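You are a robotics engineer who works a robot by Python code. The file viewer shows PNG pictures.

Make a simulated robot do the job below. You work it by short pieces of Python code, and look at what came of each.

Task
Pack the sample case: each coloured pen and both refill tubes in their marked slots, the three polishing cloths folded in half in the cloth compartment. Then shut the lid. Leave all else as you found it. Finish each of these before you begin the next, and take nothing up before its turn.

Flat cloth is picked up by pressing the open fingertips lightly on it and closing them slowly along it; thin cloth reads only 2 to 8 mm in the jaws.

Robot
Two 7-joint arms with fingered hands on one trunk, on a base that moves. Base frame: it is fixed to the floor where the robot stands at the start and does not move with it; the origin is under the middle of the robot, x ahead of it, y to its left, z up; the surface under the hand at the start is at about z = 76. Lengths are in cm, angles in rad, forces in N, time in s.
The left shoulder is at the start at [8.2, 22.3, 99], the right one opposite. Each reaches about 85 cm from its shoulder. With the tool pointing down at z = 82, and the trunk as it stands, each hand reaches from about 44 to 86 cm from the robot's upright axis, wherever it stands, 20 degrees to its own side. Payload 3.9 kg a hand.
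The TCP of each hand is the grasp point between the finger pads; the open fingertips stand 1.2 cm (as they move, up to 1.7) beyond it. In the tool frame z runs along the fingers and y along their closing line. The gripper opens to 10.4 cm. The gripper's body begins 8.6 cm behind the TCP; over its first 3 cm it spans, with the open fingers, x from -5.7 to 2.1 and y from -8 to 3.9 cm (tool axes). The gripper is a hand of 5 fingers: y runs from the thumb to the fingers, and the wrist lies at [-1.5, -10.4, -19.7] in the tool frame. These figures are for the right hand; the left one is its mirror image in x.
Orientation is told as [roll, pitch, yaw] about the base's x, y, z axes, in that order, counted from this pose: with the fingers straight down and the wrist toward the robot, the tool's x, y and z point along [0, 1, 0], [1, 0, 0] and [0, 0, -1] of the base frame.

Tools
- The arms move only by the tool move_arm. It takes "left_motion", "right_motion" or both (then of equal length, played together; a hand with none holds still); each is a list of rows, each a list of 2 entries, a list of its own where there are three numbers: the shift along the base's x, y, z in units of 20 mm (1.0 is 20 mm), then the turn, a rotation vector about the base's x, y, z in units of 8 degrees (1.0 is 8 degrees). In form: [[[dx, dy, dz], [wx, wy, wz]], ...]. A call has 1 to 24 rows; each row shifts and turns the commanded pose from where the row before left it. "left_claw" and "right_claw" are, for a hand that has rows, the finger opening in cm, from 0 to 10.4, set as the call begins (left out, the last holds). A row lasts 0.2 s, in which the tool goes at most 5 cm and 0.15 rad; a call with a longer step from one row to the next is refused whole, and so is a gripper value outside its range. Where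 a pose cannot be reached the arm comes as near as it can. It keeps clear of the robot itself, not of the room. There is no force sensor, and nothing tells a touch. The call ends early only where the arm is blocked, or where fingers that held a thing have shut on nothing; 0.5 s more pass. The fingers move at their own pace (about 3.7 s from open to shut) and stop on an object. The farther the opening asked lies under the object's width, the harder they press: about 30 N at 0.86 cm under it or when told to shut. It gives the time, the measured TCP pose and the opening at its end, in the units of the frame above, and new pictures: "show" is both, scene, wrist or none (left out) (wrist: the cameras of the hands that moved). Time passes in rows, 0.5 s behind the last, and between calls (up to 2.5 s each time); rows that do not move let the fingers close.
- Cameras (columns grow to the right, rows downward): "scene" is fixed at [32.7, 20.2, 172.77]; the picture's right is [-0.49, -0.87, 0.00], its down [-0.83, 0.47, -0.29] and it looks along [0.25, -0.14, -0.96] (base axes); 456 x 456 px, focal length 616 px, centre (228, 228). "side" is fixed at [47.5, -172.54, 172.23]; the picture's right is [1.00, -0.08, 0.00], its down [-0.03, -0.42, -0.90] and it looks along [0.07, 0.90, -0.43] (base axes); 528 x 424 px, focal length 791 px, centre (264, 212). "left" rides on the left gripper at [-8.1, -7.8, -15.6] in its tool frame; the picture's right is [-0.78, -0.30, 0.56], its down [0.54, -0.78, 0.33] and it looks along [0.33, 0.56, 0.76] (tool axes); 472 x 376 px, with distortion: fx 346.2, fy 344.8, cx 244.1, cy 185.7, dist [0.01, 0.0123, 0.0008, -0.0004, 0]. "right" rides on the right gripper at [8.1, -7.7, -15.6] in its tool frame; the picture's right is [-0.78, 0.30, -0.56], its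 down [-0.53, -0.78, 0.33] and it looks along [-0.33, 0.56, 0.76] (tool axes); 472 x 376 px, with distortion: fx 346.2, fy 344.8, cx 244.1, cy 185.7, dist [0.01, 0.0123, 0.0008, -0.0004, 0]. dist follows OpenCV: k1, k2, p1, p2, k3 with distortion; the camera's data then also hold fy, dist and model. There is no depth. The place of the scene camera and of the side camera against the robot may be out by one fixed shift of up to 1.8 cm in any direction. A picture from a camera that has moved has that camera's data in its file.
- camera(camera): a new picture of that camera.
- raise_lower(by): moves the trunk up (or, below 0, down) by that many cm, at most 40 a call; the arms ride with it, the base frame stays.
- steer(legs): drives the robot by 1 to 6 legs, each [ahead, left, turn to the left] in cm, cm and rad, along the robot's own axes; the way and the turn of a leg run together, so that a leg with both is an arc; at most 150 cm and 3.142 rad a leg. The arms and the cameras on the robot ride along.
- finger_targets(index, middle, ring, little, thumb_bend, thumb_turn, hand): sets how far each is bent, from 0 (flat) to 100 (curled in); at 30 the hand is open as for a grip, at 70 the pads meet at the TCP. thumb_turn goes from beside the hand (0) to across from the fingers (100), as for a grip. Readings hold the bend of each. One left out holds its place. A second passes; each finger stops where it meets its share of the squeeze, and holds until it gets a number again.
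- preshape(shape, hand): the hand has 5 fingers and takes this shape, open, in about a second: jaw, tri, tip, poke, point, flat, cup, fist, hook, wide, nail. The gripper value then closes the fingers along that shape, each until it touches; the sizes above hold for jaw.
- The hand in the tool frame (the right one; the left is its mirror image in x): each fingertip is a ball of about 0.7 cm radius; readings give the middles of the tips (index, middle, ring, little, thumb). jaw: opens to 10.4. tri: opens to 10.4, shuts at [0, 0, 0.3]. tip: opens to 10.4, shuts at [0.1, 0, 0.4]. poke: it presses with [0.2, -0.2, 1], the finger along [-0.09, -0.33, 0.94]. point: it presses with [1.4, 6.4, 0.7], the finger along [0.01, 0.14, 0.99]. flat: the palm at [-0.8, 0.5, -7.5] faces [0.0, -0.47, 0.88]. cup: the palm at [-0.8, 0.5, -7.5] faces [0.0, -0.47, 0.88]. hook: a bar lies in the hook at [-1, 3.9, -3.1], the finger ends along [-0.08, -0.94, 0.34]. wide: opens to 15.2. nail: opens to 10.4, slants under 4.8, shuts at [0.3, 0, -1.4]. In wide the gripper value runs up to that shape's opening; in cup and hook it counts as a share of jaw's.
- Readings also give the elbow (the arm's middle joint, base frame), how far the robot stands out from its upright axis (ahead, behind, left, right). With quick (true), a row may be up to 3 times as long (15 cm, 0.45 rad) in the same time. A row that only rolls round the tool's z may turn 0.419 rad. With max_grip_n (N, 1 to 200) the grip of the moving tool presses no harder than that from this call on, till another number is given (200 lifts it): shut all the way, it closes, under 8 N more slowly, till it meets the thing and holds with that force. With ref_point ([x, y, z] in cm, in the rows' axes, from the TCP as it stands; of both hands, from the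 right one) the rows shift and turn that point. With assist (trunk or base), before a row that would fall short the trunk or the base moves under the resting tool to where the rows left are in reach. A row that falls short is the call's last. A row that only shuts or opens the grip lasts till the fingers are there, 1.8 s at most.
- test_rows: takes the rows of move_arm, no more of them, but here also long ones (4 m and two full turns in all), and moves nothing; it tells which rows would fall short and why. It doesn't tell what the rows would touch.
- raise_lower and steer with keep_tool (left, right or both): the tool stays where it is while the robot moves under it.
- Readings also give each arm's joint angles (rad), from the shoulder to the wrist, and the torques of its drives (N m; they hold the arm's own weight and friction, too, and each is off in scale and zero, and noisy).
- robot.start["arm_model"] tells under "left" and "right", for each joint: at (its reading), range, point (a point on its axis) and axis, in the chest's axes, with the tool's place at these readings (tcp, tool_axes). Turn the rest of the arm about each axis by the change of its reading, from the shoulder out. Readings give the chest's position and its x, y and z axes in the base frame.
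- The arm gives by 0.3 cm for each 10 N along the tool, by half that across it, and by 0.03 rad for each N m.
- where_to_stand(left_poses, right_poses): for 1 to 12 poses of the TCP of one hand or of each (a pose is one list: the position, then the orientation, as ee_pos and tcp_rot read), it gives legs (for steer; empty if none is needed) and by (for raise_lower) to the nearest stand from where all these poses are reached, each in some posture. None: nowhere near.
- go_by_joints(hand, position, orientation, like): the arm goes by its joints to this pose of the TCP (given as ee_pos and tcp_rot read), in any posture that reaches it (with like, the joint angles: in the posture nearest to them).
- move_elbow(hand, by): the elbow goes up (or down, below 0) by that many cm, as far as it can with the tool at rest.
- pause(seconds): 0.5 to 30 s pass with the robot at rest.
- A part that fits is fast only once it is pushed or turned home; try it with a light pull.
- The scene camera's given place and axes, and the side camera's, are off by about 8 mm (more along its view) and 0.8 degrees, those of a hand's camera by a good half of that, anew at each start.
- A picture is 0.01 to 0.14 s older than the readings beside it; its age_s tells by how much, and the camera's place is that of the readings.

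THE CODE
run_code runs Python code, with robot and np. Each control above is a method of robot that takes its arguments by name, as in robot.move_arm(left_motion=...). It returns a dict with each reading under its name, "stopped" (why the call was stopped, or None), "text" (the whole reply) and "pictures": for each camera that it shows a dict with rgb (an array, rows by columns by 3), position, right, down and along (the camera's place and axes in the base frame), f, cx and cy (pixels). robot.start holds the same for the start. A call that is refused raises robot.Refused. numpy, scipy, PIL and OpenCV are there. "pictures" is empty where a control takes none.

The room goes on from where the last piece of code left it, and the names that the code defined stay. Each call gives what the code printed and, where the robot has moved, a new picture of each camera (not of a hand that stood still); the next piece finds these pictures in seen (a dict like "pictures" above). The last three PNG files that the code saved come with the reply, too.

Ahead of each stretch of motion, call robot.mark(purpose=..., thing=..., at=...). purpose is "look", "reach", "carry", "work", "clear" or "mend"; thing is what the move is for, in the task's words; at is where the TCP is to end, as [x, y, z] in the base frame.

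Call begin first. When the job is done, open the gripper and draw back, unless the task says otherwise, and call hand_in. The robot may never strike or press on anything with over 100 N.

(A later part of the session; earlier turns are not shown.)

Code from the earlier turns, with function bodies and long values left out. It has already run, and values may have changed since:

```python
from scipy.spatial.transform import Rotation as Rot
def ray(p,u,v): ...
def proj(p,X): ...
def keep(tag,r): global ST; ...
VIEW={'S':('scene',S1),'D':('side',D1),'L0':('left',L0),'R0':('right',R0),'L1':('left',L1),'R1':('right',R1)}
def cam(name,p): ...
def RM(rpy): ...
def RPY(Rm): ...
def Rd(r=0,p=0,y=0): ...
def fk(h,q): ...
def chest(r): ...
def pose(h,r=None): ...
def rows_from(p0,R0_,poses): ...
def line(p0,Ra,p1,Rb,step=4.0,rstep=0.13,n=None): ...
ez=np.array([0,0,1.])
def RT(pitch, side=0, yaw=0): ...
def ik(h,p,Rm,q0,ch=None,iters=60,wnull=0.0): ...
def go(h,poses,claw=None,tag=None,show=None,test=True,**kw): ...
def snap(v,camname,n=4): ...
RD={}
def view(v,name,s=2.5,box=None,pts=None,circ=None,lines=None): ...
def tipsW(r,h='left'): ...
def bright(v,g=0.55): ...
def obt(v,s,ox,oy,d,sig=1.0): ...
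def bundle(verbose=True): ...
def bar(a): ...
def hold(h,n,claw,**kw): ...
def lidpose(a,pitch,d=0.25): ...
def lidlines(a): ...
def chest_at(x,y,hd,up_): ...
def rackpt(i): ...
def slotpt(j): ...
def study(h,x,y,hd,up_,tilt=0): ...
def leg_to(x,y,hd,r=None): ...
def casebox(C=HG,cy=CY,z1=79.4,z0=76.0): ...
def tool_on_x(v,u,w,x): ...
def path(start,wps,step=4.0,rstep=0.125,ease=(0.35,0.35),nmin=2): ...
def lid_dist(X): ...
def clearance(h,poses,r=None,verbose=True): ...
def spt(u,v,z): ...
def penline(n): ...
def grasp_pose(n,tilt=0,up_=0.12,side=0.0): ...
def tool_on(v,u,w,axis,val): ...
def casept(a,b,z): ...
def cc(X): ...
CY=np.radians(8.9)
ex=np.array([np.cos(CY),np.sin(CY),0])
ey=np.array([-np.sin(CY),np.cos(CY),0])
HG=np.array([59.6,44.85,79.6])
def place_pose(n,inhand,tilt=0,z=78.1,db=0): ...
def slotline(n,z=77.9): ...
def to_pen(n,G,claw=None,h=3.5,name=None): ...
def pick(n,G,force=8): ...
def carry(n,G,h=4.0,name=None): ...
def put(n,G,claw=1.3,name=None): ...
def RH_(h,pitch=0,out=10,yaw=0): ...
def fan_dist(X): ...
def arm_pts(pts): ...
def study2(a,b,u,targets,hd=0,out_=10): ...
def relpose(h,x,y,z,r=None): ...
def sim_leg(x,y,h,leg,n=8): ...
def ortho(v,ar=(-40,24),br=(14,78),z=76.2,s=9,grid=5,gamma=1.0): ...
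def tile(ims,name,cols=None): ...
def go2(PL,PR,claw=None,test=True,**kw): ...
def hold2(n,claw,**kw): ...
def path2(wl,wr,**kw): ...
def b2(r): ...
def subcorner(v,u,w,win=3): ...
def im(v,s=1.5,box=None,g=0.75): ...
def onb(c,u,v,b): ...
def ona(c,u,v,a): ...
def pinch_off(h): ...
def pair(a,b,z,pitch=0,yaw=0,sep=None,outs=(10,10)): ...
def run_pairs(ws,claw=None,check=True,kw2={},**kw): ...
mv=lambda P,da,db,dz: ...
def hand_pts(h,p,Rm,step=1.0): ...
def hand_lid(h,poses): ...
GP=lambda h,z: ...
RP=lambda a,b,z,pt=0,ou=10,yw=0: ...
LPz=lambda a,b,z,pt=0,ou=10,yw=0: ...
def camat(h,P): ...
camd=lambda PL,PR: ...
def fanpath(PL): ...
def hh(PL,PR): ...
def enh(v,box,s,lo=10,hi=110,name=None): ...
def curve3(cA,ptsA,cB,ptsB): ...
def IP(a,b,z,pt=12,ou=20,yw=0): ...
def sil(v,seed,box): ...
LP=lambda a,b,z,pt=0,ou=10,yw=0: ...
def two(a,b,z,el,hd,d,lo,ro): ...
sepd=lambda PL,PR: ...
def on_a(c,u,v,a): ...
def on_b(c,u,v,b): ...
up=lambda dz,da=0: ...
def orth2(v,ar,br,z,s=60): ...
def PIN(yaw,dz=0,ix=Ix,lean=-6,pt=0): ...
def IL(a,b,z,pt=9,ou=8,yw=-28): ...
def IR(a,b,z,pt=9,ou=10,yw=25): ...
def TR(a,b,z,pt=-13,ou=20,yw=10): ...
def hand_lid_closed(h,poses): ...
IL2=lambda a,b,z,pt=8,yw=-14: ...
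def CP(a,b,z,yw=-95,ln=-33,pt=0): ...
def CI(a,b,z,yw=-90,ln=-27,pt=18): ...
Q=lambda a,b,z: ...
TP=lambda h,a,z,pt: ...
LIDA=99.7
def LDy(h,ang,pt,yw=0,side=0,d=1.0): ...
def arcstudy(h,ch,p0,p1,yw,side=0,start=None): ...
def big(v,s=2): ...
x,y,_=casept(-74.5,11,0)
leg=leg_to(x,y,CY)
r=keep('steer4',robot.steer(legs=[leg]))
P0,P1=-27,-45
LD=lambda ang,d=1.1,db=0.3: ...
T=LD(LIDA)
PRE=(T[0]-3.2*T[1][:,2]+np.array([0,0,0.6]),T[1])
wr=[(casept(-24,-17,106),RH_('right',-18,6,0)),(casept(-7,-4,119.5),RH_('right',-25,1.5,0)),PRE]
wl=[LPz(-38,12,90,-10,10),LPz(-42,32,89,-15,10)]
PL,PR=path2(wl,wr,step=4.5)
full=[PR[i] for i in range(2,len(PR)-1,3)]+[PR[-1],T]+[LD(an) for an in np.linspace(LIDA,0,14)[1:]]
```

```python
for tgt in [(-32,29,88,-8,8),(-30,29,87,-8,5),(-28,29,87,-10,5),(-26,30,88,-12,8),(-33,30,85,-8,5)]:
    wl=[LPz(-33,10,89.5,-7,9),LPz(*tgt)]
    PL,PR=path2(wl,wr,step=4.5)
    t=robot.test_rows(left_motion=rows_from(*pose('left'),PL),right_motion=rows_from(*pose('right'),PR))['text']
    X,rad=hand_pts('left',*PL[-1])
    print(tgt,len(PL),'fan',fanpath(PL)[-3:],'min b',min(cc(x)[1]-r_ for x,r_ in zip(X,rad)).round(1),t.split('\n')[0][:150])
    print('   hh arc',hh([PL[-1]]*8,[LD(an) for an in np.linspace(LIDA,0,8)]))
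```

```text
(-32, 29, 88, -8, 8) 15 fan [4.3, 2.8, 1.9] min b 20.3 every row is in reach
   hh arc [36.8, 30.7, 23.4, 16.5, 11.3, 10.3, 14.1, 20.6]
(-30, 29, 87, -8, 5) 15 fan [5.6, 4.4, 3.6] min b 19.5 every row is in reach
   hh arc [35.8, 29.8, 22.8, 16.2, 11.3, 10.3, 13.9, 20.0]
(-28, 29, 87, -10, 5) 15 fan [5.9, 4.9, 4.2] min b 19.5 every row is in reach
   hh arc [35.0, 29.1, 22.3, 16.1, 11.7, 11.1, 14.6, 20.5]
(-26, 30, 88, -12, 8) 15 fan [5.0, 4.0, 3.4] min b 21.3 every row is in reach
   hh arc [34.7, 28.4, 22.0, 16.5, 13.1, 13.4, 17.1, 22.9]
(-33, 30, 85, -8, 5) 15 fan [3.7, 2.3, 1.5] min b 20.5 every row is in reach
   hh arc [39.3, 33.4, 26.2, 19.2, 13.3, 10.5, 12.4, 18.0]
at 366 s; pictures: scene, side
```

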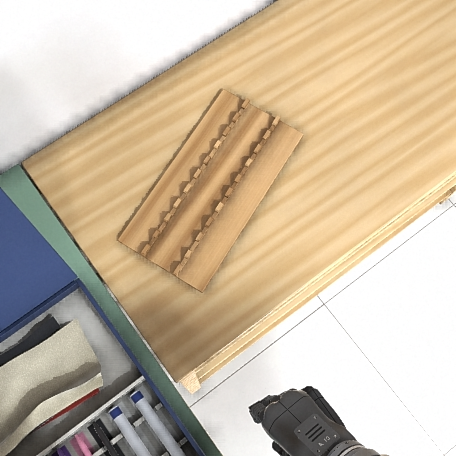

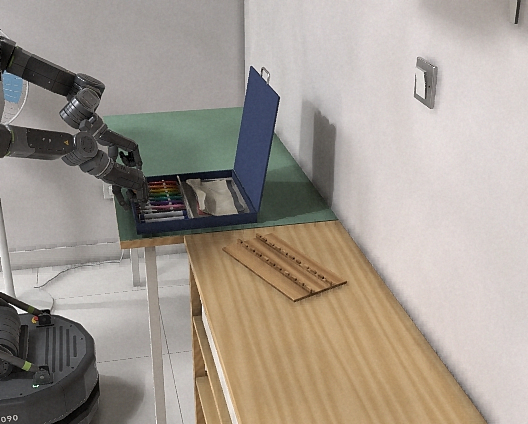

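```python
print('elbow now',cc(np.array(ST['left_elbow'])).round(1))
def elbows(PL,h='left'):
    q=np.array(ST[h+'_joint angles']); o=[]
    for p,Rm in PL:
        q,ep,er,pts=ik(h,p,Rm,q,chest(ST)); o.append(pts)
    return o
def worst(pts):
    S=pts[1];E=pts[3];W=pts[5]; ax=(W-S)/np.linalg.norm(W-S)
    return min(fan_dist((S+Rot.from_rotvec(ax*t).apply(E-S))[None])[0] for t in np.radians(np.arange(0,360,10)))-6.5
for tgt in [(-28,29,87,-10,5),(-20,28,87,-10,5),(-16,28,87,-10,5),(-12,28,87,-15,5),(-16,28,86,-5,5)]:
    wl=[LPz(-27,12,89.5,-7,8),LPz(*tgt)]
    PL,PR=path2(wl,wr,step=4.5)
    t=robot.test_rows(left_motion=rows_from(*pose('left'),PL),right_motion=rows_from(*pose('right'),PR))['text']
    X,rad=hand_pts('left',*PL[-1]); E=elbows(PL)
    print(tgt,len(PL),'fan',min(fanpath(PL)),'worst',round(min(worst(e) for e in E),1),'elbow',cc(E[-1][3]).round(0),'min b',min(cc(x)[1]-r_ for x,r_ in zip(X,rad)).round(1),'lid',hand_lid('left',PL).min(),t.split('\n')[0][:150])
    print('   hh arc',min(hh([PL[-1]]*8,[LD(an) for an in np.linspace(LIDA,0,8)])),'hh path',min(hh(PL,PR)))
```

```text
elbow now [-43.5  28.9 103.9]
(-28, 29, 87, -10, 5) 15 fan 4.0 worst 2.4 elbow [-55.  59. 109.] min b 19.5 lid 23.9 every row is in reach
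   hh arc 11.1 hh path 3.6
(-20, 28, 87, -10, 5) 15 fan 8.9 worst 7.7 elbow [-51.  55. 109.] min b 18.5 lid 20.3 every row is in reach
   hh arc 14.1 hh path 3.7
(-16, 28, 87, -10, 5) 15 fan 11.4 worst 10.3 elbow [-50.  54. 109.] min b 18.5 lid 17.2 every row is in reach
   hh arc 16.5 hh path 3.8
(-12, 28, 87, -15, 5) 15 fan 12.8 worst 11.9 elbow [-48.  52. 108.] min b 18.5 lid 14.4 every row is in reach
   hh arc 18.1 hh path 3.9
(-16, 28, 86, -5, 5) 15 fan 12.4 worst 11.4 elbow [-49.  53. 109.] min b 18.5 lid 16.8 every row is in reach
   hh arc 17.1 hh path 3.8
at 366 s; pictures: scene, side
```

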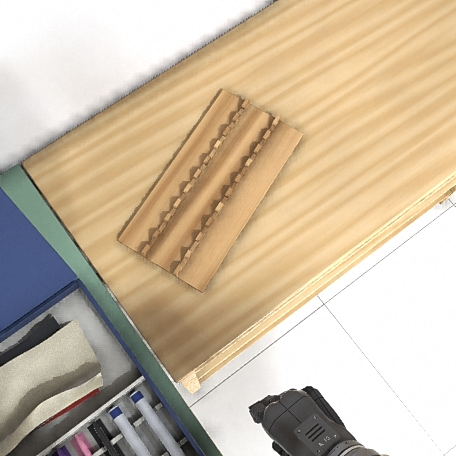

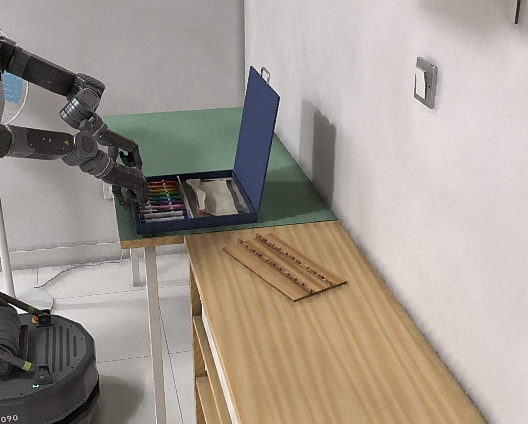

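```python
for tgt in [(-17,31,87,-8,5,0),(-17,29,87,-8,12,0),(-15,27,86,-8,12,-20),(-15,25,86,-8,15,-30),(-17,26,86,-8,20,-10),(-14,25,85,-8,25,-10)]:
    wl=[LPz(-26,12,89.5,-7,10,tgt[5]/2),LPz(*tgt)]
    PL,PR=path2(wl,wr,step=4.5)
    t=robot.test_rows(left_motion=rows_from(*pose('left'),PL),right_motion=rows_from(*pose('right'),PR))['text']
    X,rad=hand_pts('left',*PL[-1]); E=elbows(PL)
    c=camat('left',PL[-1])
    print(tgt,len(PL),'fan',min(fanpath(PL)),'worst',round(min(worst(e) for e in E),1),'elbow',cc(E[-1][3]).round(0),'min b',min(cc(x)[1]-r_ for x,r_ in zip(X,rad)).round(1),'lid',hand_lid('left',PL).min(),t.split('\n')[0][:150])
    print('   hh arc',min(hh([PL[-1]]*8,[LD(an) for an in np.linspace(LIDA,0,8)])),'hh path',min(hh(PL,PR)),'wall px',proj(c,[casept(a,16.5,79.4) for a in (0,-10,-20,-33)]).round(0).tolist())
```

```text
(-17, 31, 87, -8, 5, 0) 15 fan 9.2 worst 8.1 elbow [-51.  56. 110.] min b 21.5 lid 19.0 every row is in reach
   hh arc 18.0 hh path 3.9 wall px [[371.0, 58.0], [436.0, 122.0], [553.0, 233.0], [1218.0, 784.0]]
(-17, 29, 87, -8, 12, 0) 15 fan 8.9 worst 7.9 elbow [-51.  56. 109.] min b 21.5 lid 18.4 every row is in reach
   hh arc 17.6 hh path 3.8 wall px [[343.0, 89.0], [398.0, 154.0], [492.0, 264.0], [884.0, 685.0]]
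(-15, 27, 86, -8, 12, -20) 15 fan 11.6 worst 10.0 elbow [-49.  54. 111.] min b 23.3 lid 15.0 every row is in reach
   hh arc 19.8 hh path 3.9 wall px [[266.0, 117.0], [337.0, 162.0], [455.0, 237.0], [903.0, 510.0]]
(-15, 25, 86, -8, 15, -30) 15 fan 12.7 worst 10.9 elbow [-48.  53. 110.] min b 23.0 lid 13.8 every row is in reach
   hh arc 20.3 hh path 3.9 wall px [[221.0, 145.0], [295.0, 182.0], [412.0, 241.0], [767.0, 417.0]]
(-17, 26, 86, -8, 20, -10) 15 fan 9.5 worst 8.2 elbow [-51.  55. 109.] min b 22.7 lid 16.5 every row is in reach
   hh arc 18.6 hh path 3.8 wall px [[270.0, 116.0], [325.0, 173.0], [414.0, 264.0], [699.0, 550.0]]
(-14, 25, 85, -8, 25, -10) 15 fan 11.4 worst 10.4 elbow [-49.  53. 109.] min b 23.2 lid 13.3 every row is in reach
   hh arc 20.7 hh path 3.9 wall px [[267.0, 134.0], [328.0, 201.0], [430.0, 313.0], [838.0, 746.0]]
at 366 s; pictures: scene, side
```

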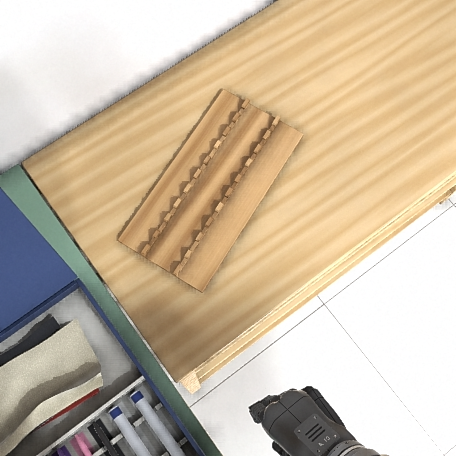

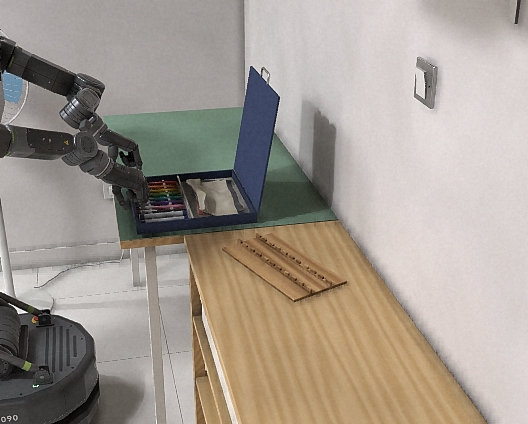

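```python
T=LD(LIDA,d=0.7); PRE=(T[0]-2.8*T[1][:,2]+np.array([0,0,0.4]),T[1])
wr=[(casept(-24,-17,106),RH_('right',-18,6,0)),(casept(-7,-4,119.5),RH_('right',-25,1.5,0)),PRE]
wl=[LPz(-26,12,89.5,-7,11,-11),LPz(-16,26,86,-8,13,-22)]
PL,PR=path2(wl,wr,step=4.5)
print(len(PL),[cc(p).round(1).tolist() for p,_ in PR[-4:]],min(hh(PL,PR)),min(fanpath(PL)))
robot.mark(purpose='reach',thing='lid of the sample case',at=[float(v) for v in PRE[0]])
r=go2(PL,PR)
print(r['clock'],cc(pose('right')[0]).round(2),np.degrees(r['right_tcp_rot']).round(1),r['right_grip_width'],r['right_joint angles'],cc(np.array(r['left_elbow'])).round(1),cc(np.array(r['right_elbow'])).round(1))
snap('Z2r','right',4);snap('Z2d','side',4);snap('Z2l','left',3)
def loop(a):
    t=np.radians(a); u=-np.cos(t)*ex+np.sin(t)*ez; B=bar(a)-0.3*ey
    return [[B-4*ey-3*u,B-4*ey,B+4*ey,B+4*ey-3*u]]
view('Z2r','z2r.png',2.5,lines=loop(LIDA)+lidlines(LIDA),pts=list(tipsW(r,'right')[[0,4]]))
view('Z2d','z2d.png',8,box=(220,20,320,120),lines=loop(LIDA)+lidlines(LIDA),pts=list(tipsW(r,'right')[[0,4]]))
```

```text
15 [[-4.7, -3.0, 119.5], [-0.5, -1.5, 119.1], [3.1, -0.5, 118.3], [5.3, -0.0, 117.6]] 3.9 11.5
370.6 [  5.28  -0.12 117.68] [ -0.1 -27.    9. ] 2.73 [1.677, 0.098, -1.176, 0.6, 0.716, -0.871, 0.602] [-49.2  54.4 110.6] [-40.1 -13.2 122.6]
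at 371 s; pictures: scene, right, left, side, z2r.png, z2d.png
```

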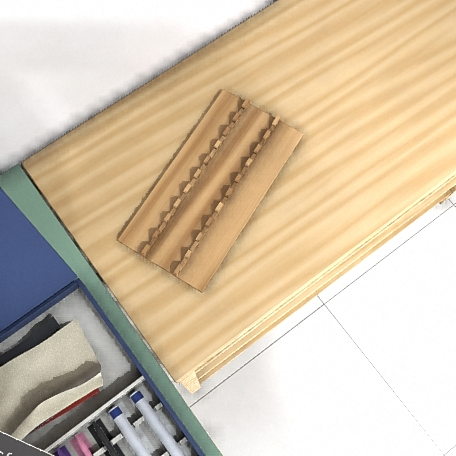

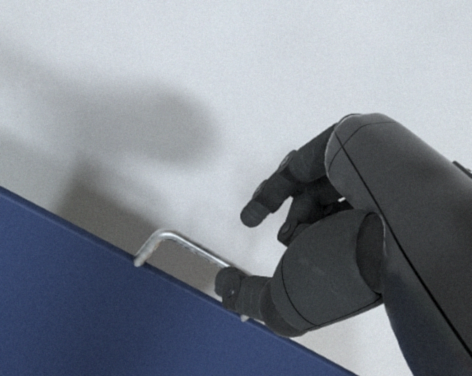

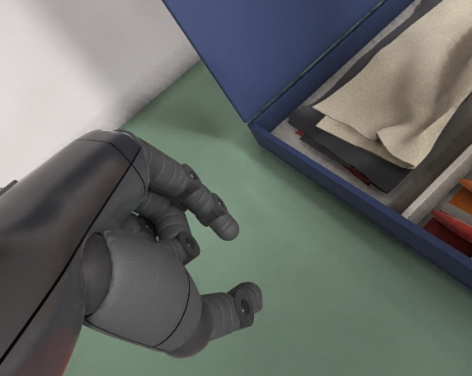

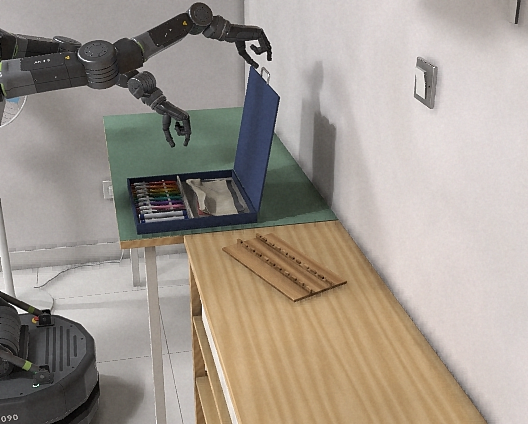

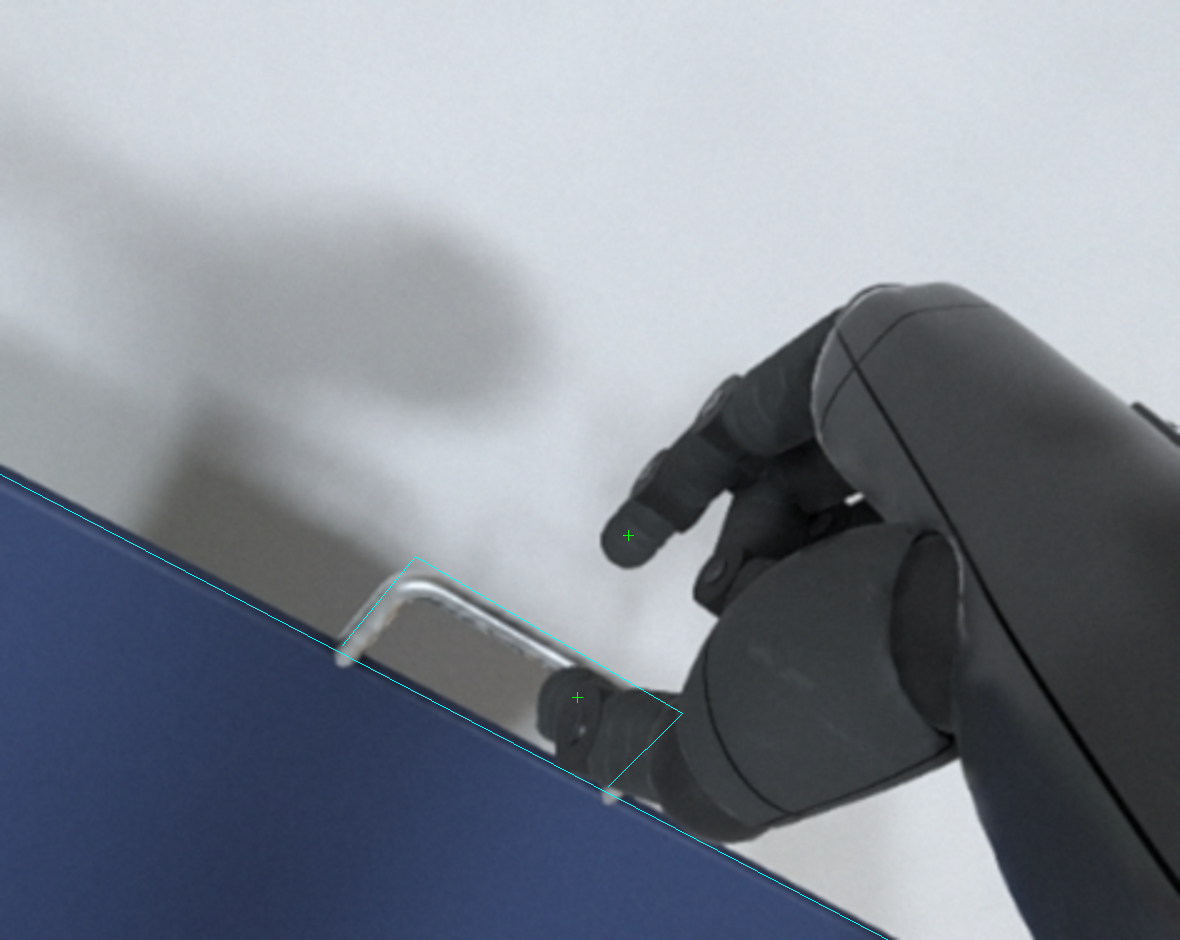

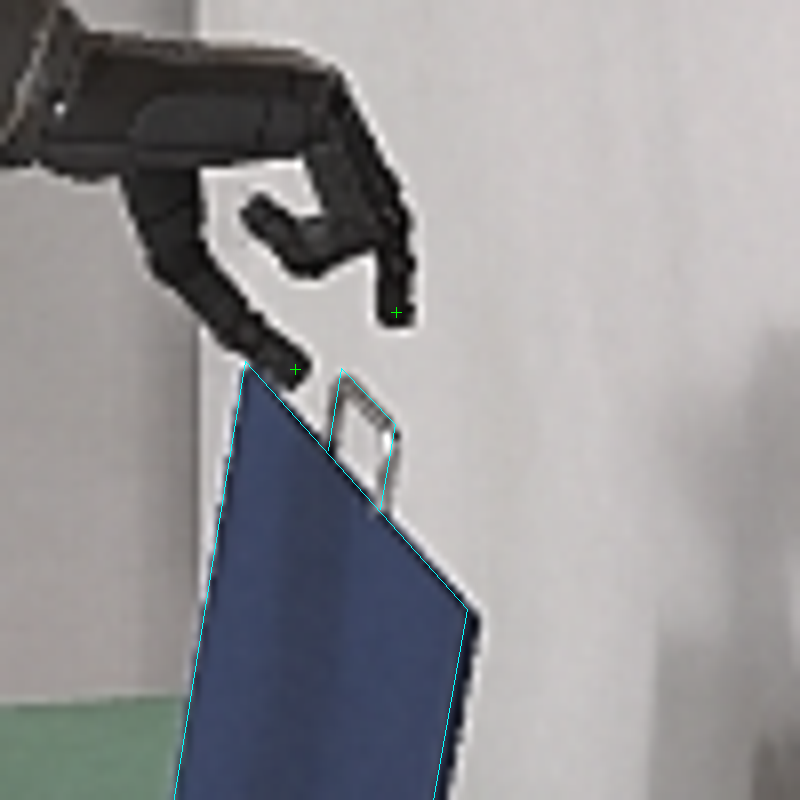

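```python
enh('Z2r',(120,210,260,330),8,lo=0,hi=255,name='z2e.png')
cr=cam(*VIEW['Z2r']); cd=cam(*VIEW['Z2d'])
def plane(c,p1,p2):
    o,d1=ray(c,*p1); o,d2=ray(c,*p2); n=np.cross(d1,d2); n/=np.linalg.norm(n); return n,n@o
n1,k1=plane(cr,(450/2.5,602/2.5),(555/2.5,660/2.5))
n2,k2=plane(cd,(220+355/8,20+393/8),(220+385/8,20+428/8))
X=np.linalg.solve(np.array([n1,n2,ey]),np.array([k1,k2,ey@HG-0.3]))
print('bar',cc(X).round(2),'radius',np.linalg.norm((X-HG)[[0,1,2]]).round(2),'model',cc(bar(LIDA)).round(2))
# lid edge
n3,k3=plane(cr,(0/2.5,465/2.5),(330/2.5,637/2.5))
for an in (99.2,99.7,100.2):
    u=-np.cos(np.radians(an))*ex+np.sin(np.radians(an))*ez
    print(an,'bar r',((k1-n1@HG)/(n1@u)).round(2),'edge r',((k3-n3@HG)/(n3@u)).round(2))
# earlier closed picture
for v in ('L3','L4','L5','L6','L7','L8'):
    print(v,cc(np.array(RD[v]['left_ee_pos'])).round(2),np.linalg.norm((cc(np.array(RD[v]['left_ee_pos']))-[0,0,79.6])[[0,2]]).round(2))
```

```text
bar [  6.68  -0.3  114.37] radius 35.41 model [  6.21  -0.   115.36]
99.2 bar r 36.03 edge r 33.66
99.7 bar r 35.83 edge r 33.44
100.2 bar r 35.65 edge r 33.23
L3 [-38.86  -0.07  81.48] 38.9
L4 [-36.62  -0.08  79.51] 36.62
L5 [-22.66  -0.28 107.54] 35.97
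L6 [-10.54  -0.18 114.83] 36.77
L7 [  5.53  -0.3  114.48] 35.32
L8 [  6.17  -0.65 114.4 ] 35.34
at 371 s; pictures: z2e.png
```

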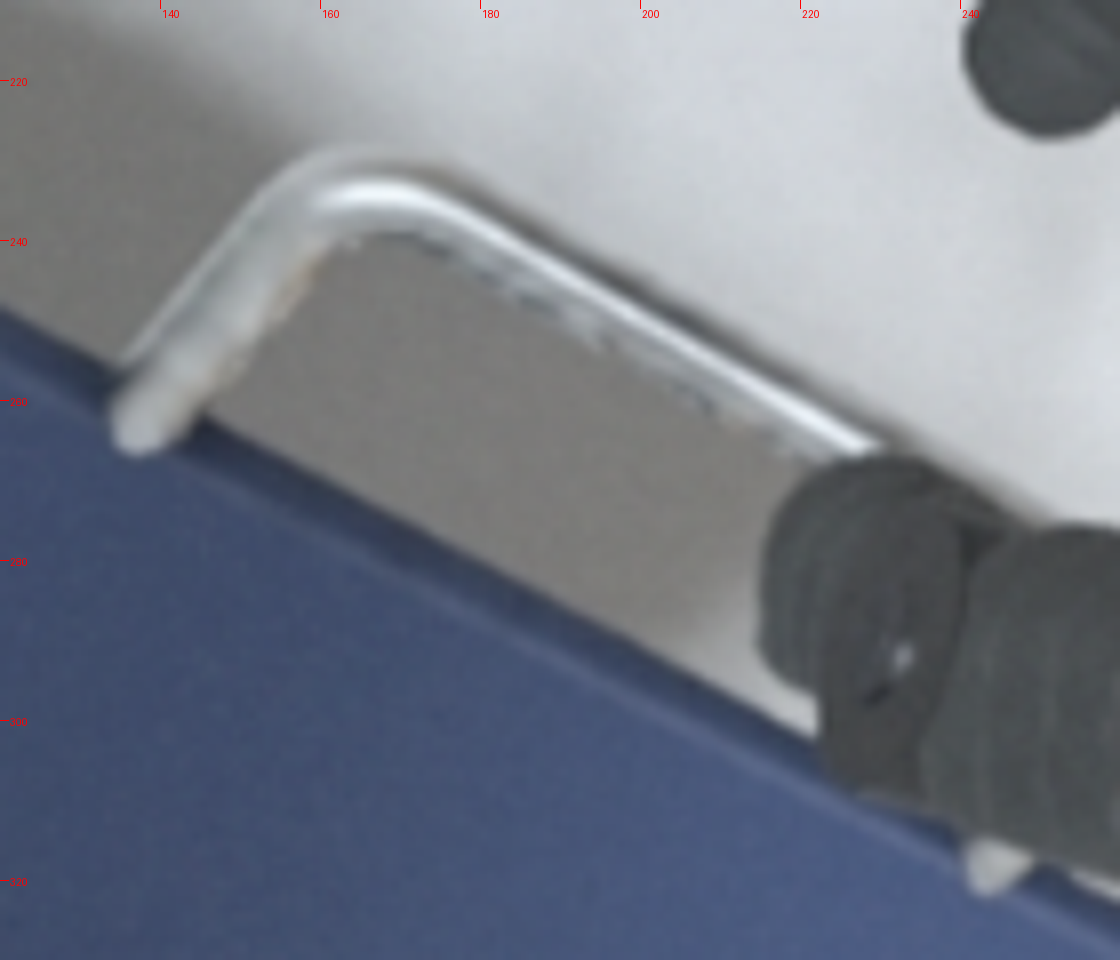

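```python
A0=100.05
def bar2(an):
    rr=36.15+(35.85-36.15)*np.clip(an/A0,0,1); t=np.radians(an); z0=0.1*(1-np.clip(an/A0,0,1))
    return HG+rr*(-np.cos(t)*ex+np.sin(t)*ez)+[0,0,z0]-0.3*ey
def LD(an,d=None):
    f=np.clip(an/A0,0,1); Rm=RH_('right',P1+(P0-P1)*f,0,0)
    if d is None: d=0.85+0.15*np.sin(np.pi*f)
    return (bar2(an)+d*Rm[:,2],Rm)
T0=LD(A0,0.5); T1=LD(A0)
full=[T0,T1]+[LD(an) for an in np.linspace(A0,0,21)[1:]]
print(robot.test_rows(right_motion=rows_from(*pose('right'),full))['text'][:400])
print(cc(T0[0]).round(2),cc(T1[0]).round(2),cc(LD(0)[0]).round(2))
t=robot.test_rows(right_motion=rows_from(*pose('right'),full))['text']
if 'every row is in reach' in t:
    robot.mark(purpose='reach',thing='lid of the sample case',at=[float(v) for v in T1[0]])
    r=go('right',path(pose('right'),[T0],step=1.5,nmin=3),claw=1.7)
    print(cc(pose('right')[0]).round(2),r['right_grip_width'])
    r=go('right',path(pose('right'),[T1],nmin=2)+[T1]*2,claw=0,max_grip_n=10)
    print(r['clock'],cc(pose('right')[0]).round(2),r['right_grip_width'],r['right_fingertips'])
    snap('Z3r','right',4);snap('Z3d','side',4)
    view('Z3r','z3r.png',2.5,lines=lidlines(LIDA),pts=list(tipsW(r,'right')[[0,4]])+[bar2(A0)])
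    view('Z3d','z3d.png',8,box=(220,20,320,120),lines=lidlines(LIDA),pts=list(tipsW(r,'right')[[0,4]]))
```

```text
every row is in reach
right fingertips at the last pose, as now bent (base frame): [[26.2, 39.4, 80.2], [21.1, 37.7, 82.1], [20.5, 36.0, 82.5], [20.2, 34.8, 82.9], [23.2, 38.9, 77.4]]
[  6.48  -0.3  114.45] [  6.64  -0.3  114.14] [-35.55  -0.3   79.1 ]
[  6.5   -0.24 114.44] 1.71
373.2 [  6.65  -0.26 114.15] 0.0 [[0.22, 0.34, 0.42], [-0.89, -0.44, -4.99], [-2.47, -0.79, -5.7], [-3.59, -0.8, -6.43], [0.0, -0.7, 0.29]]
at 373 s; pictures: scene, right, side, z3r.png, z3d.png
```

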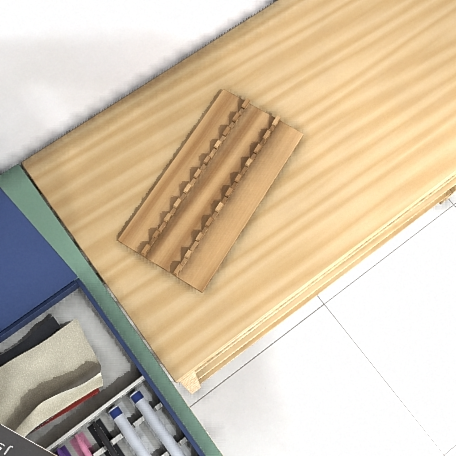

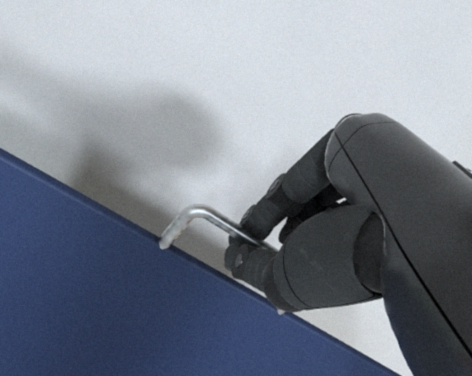

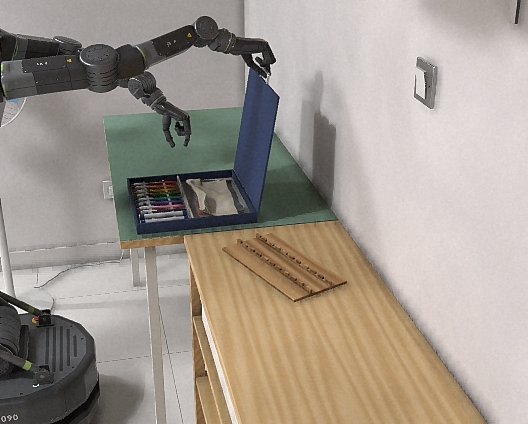

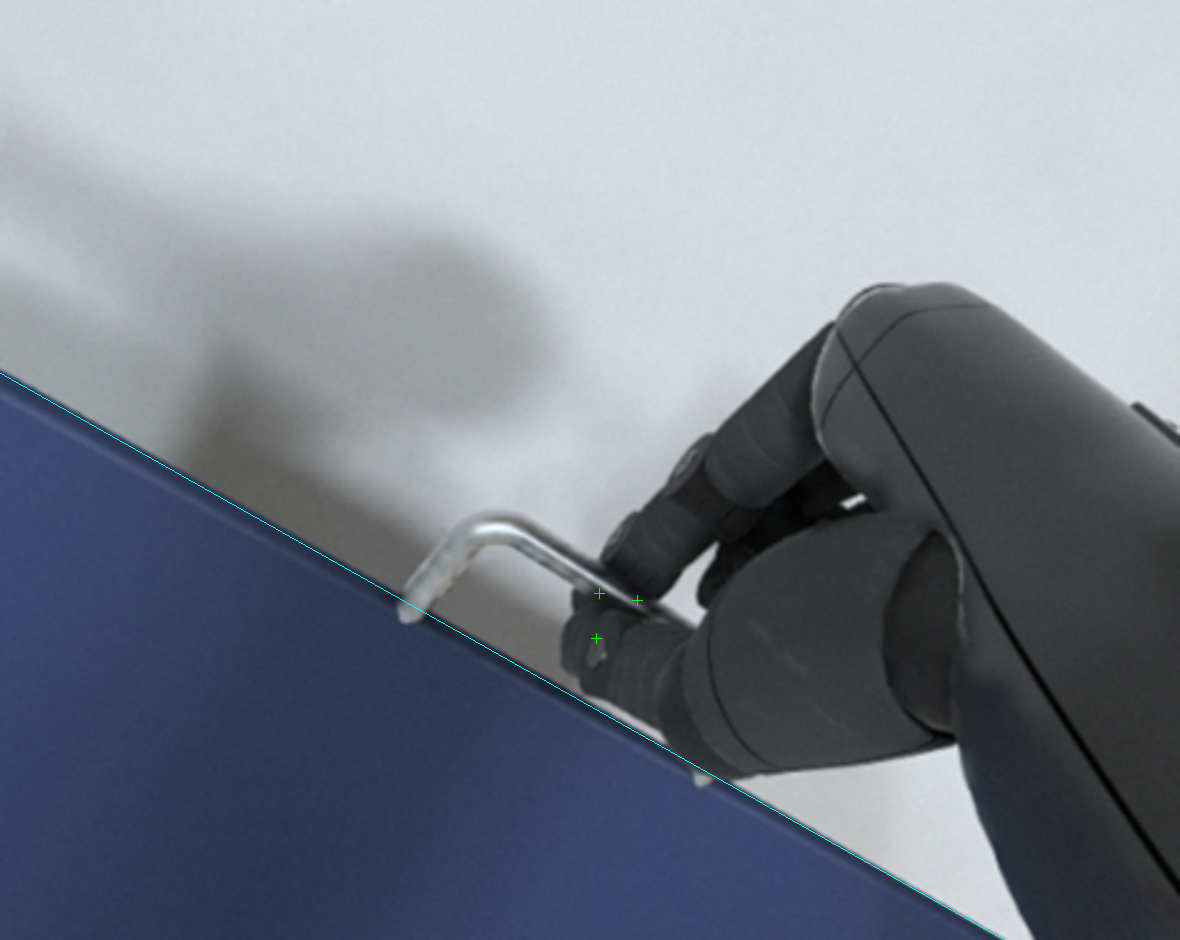

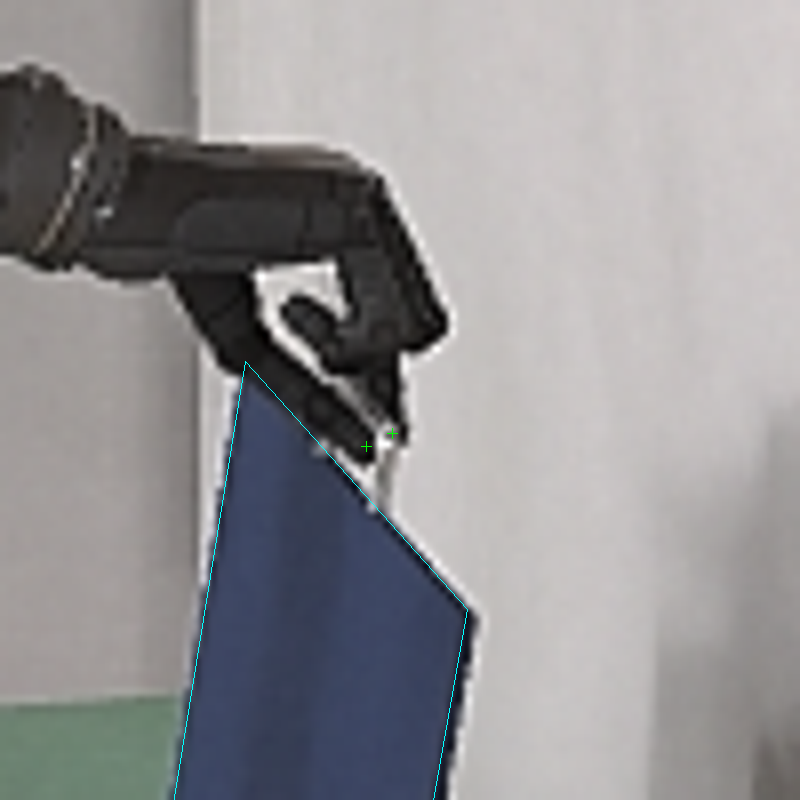

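```python
n=22; s=np.arange(1,n+1)/n; w=0.45*s+0.55*(0.5-0.5*np.cos(np.pi*s))
angs=A0+(9-A0)*w
P=[LD(an) for an in angs]
print(np.round(np.abs(np.diff(np.r_[A0,angs]))*np.pi/180*35.5,1))
robot.mark(purpose='work',thing='lid of the sample case',at=[float(v) for v in LD(0)[0]])
r=go('right',P)
print(r['clock'],r['stopped'],cc(pose('right')[0]).round(2),cc(P[-1][0]).round(2),np.degrees(r['right_tcp_rot']).round(1),r['right_grip_width'],r['right_fingertips'],r['right_joint angles'])
snap('Z4r','right',4);snap('Z4d','side',4);snap('Z4l','left',4);snap('Z4s','scene',4)
view('Z4r','z4r.png',2,lines=lidlines(9)+casebox(HG,CY),pts=[bar2(9)])
view('Z4l','z4l.png',2,lines=lidlines(9)+casebox(HG,CY))
view('Z4d','z4d.png',7,box=(90,130,290,250),lines=lidlines(9)+casebox(HG,CY))
```

```text
[1.3 1.6 1.9 2.2 2.5 2.7 2.9 3.1 3.2 3.3 3.4 3.4 3.3 3.2 3.1 2.9 2.7 2.5 2.2 1.9 1.6 1.3]
378.7 None [-35.13  -0.35  84.69] [-35.07  -0.3   84.69] [  0.2 -43.    8.7] 0.0 [[0.19, 0.23, 0.4], [-0.94, -0.4, -5.82], [-2.49, -0.42, -6.57], [-3.65, -0.61, -7.15], [0.01, -0.72, 0.17]] [0.82, 0.688, -1.847, 2.175, -0.764, -1.639, 1.796]
at 379 s; pictures: scene, right, side, z4r.png, z4l.png, z4d.png
```

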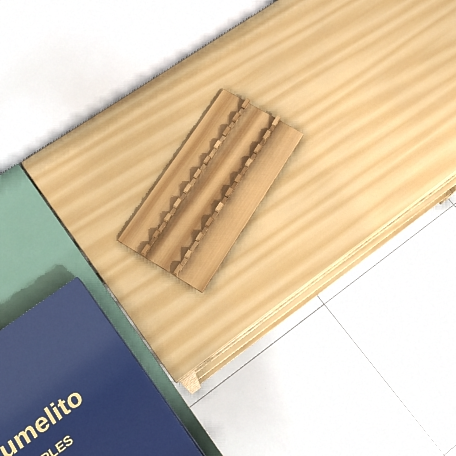

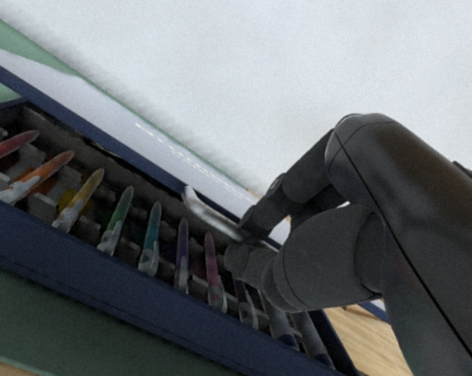

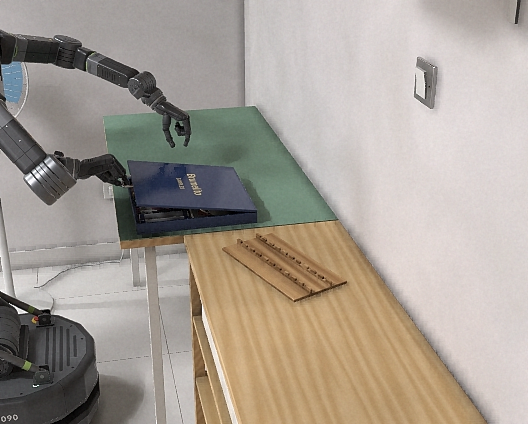

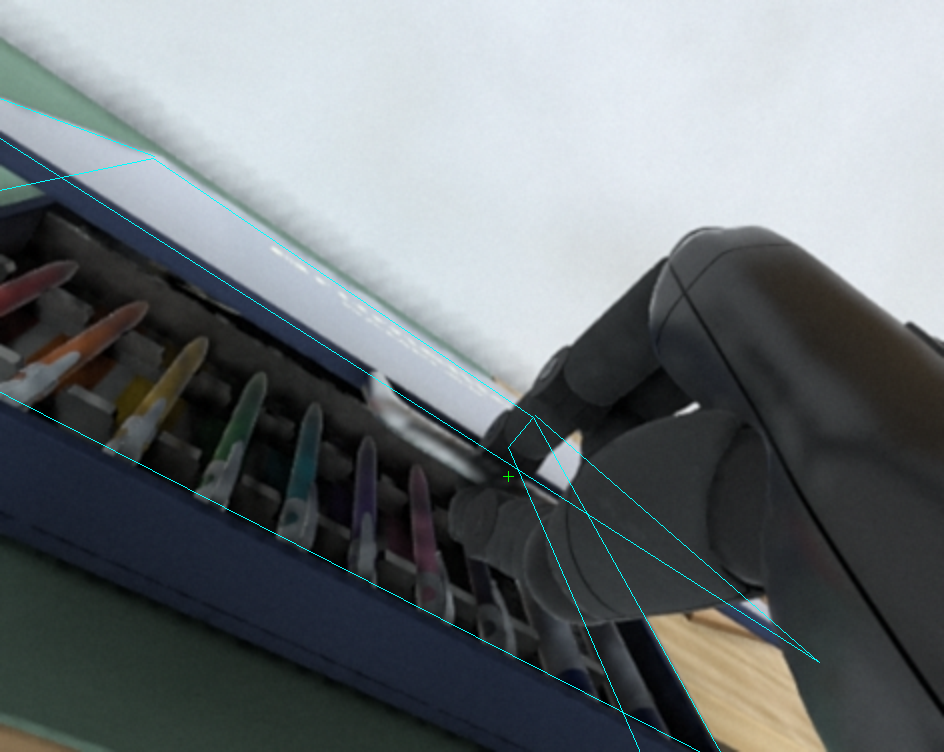

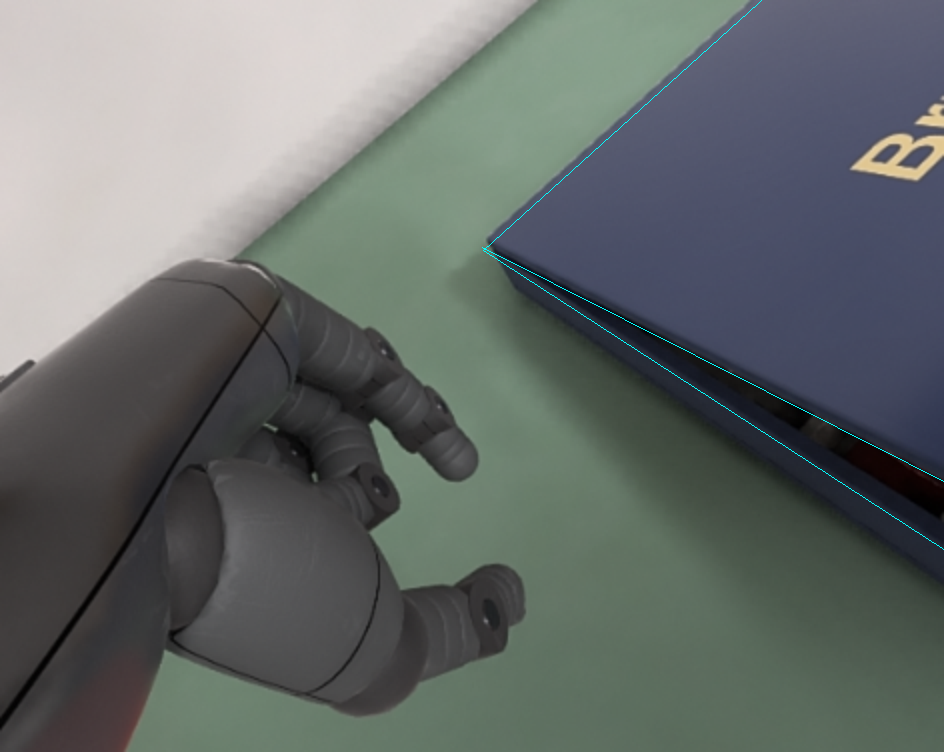

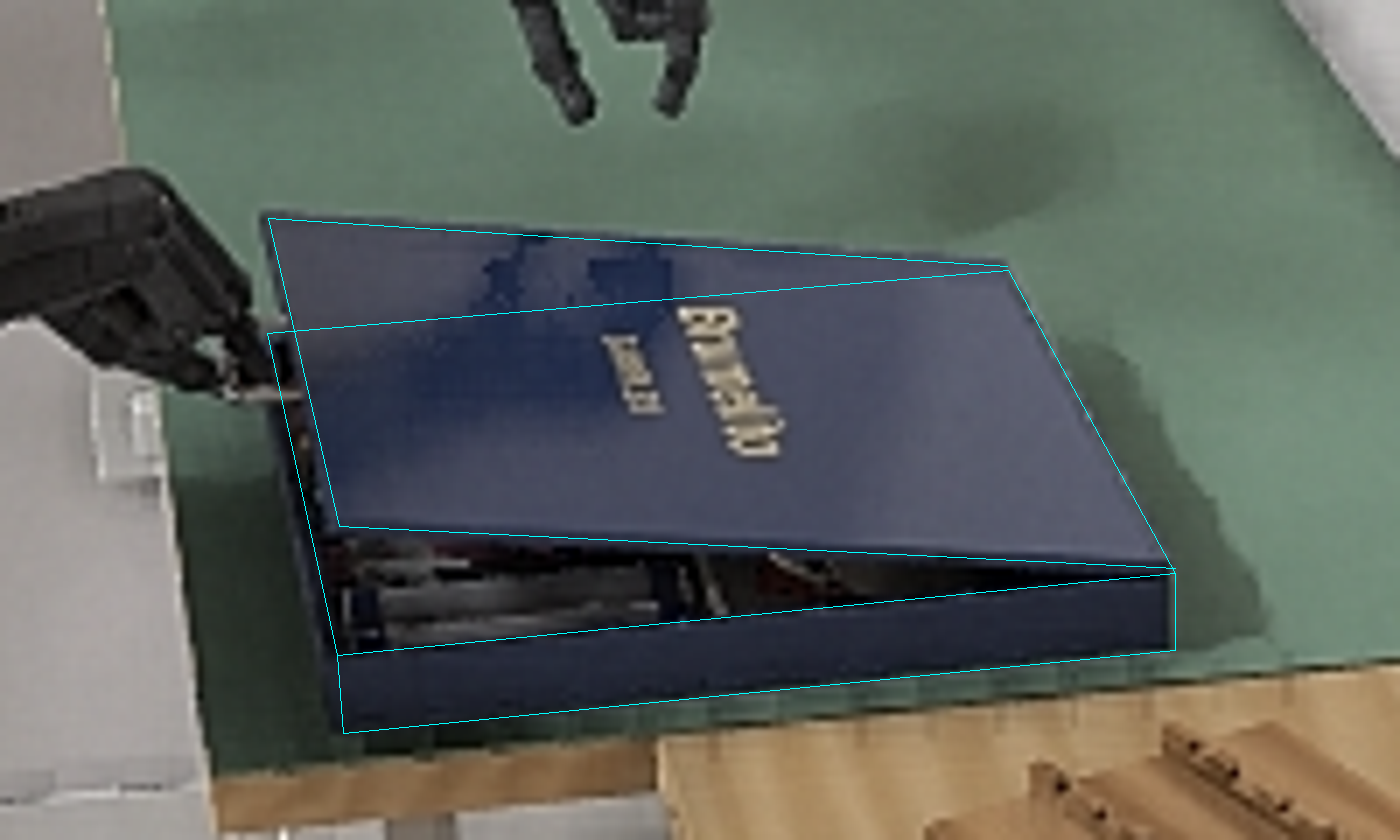

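```python
P=[LD(an) for an in (7.6,5.6,3.6,2.0,0.9,0.2)]+[mv(LD(0),0,0,-0.12),mv(LD(0),0,0,-0.25)]
robot.mark(purpose='work',thing='lid of the sample case',at=[float(v) for v in P[-1][0]])
tq0=np.array(ST['right_joint torques'])
r=go('right',P)
print(r['clock'],r['stopped'],cc(pose('right')[0]).round(2),cc(P[-1][0]).round(2),np.degrees(r['right_tcp_rot']).round(1),r['right_grip_width'],r['right_fingertips'],tq0,r['right_joint torques'])
snap('Z5r','right',6);snap('Z5d','side',6);snap('Z5l','left',6);snap('Z5s','scene',4)
enh('Z5r',(0,100,330,376),4,lo=0,hi=110,name='z5r.png')
enh('Z5l',(200,60,472,330),4,lo=0,hi=120,name='z5l.png')
enh('Z5d',(90,150,290,250),8,lo=0,hi=130,name='z5d.png')
```

```text
380.9 None [-35.54  -0.26  78.96] [-35.55  -0.3   78.85] [  0.1 -45.2   8.9] 0.0 [[0.17, 0.25, 0.33], [-0.94, -0.4, -5.82], [-2.49, -0.42, -6.57], [-3.65, -0.61, -7.15], [-0.13, -0.7, 0.17]] [11.37  1.71  5.73  4.47 -1.41 -0.1   0.06] [9.96, 2.59, 4.53, 4.31, -1.09, -0.24, 0.0]
at 381 s; pictures: scene, right, side, z5r.png, z5l.png, z5d.png
```

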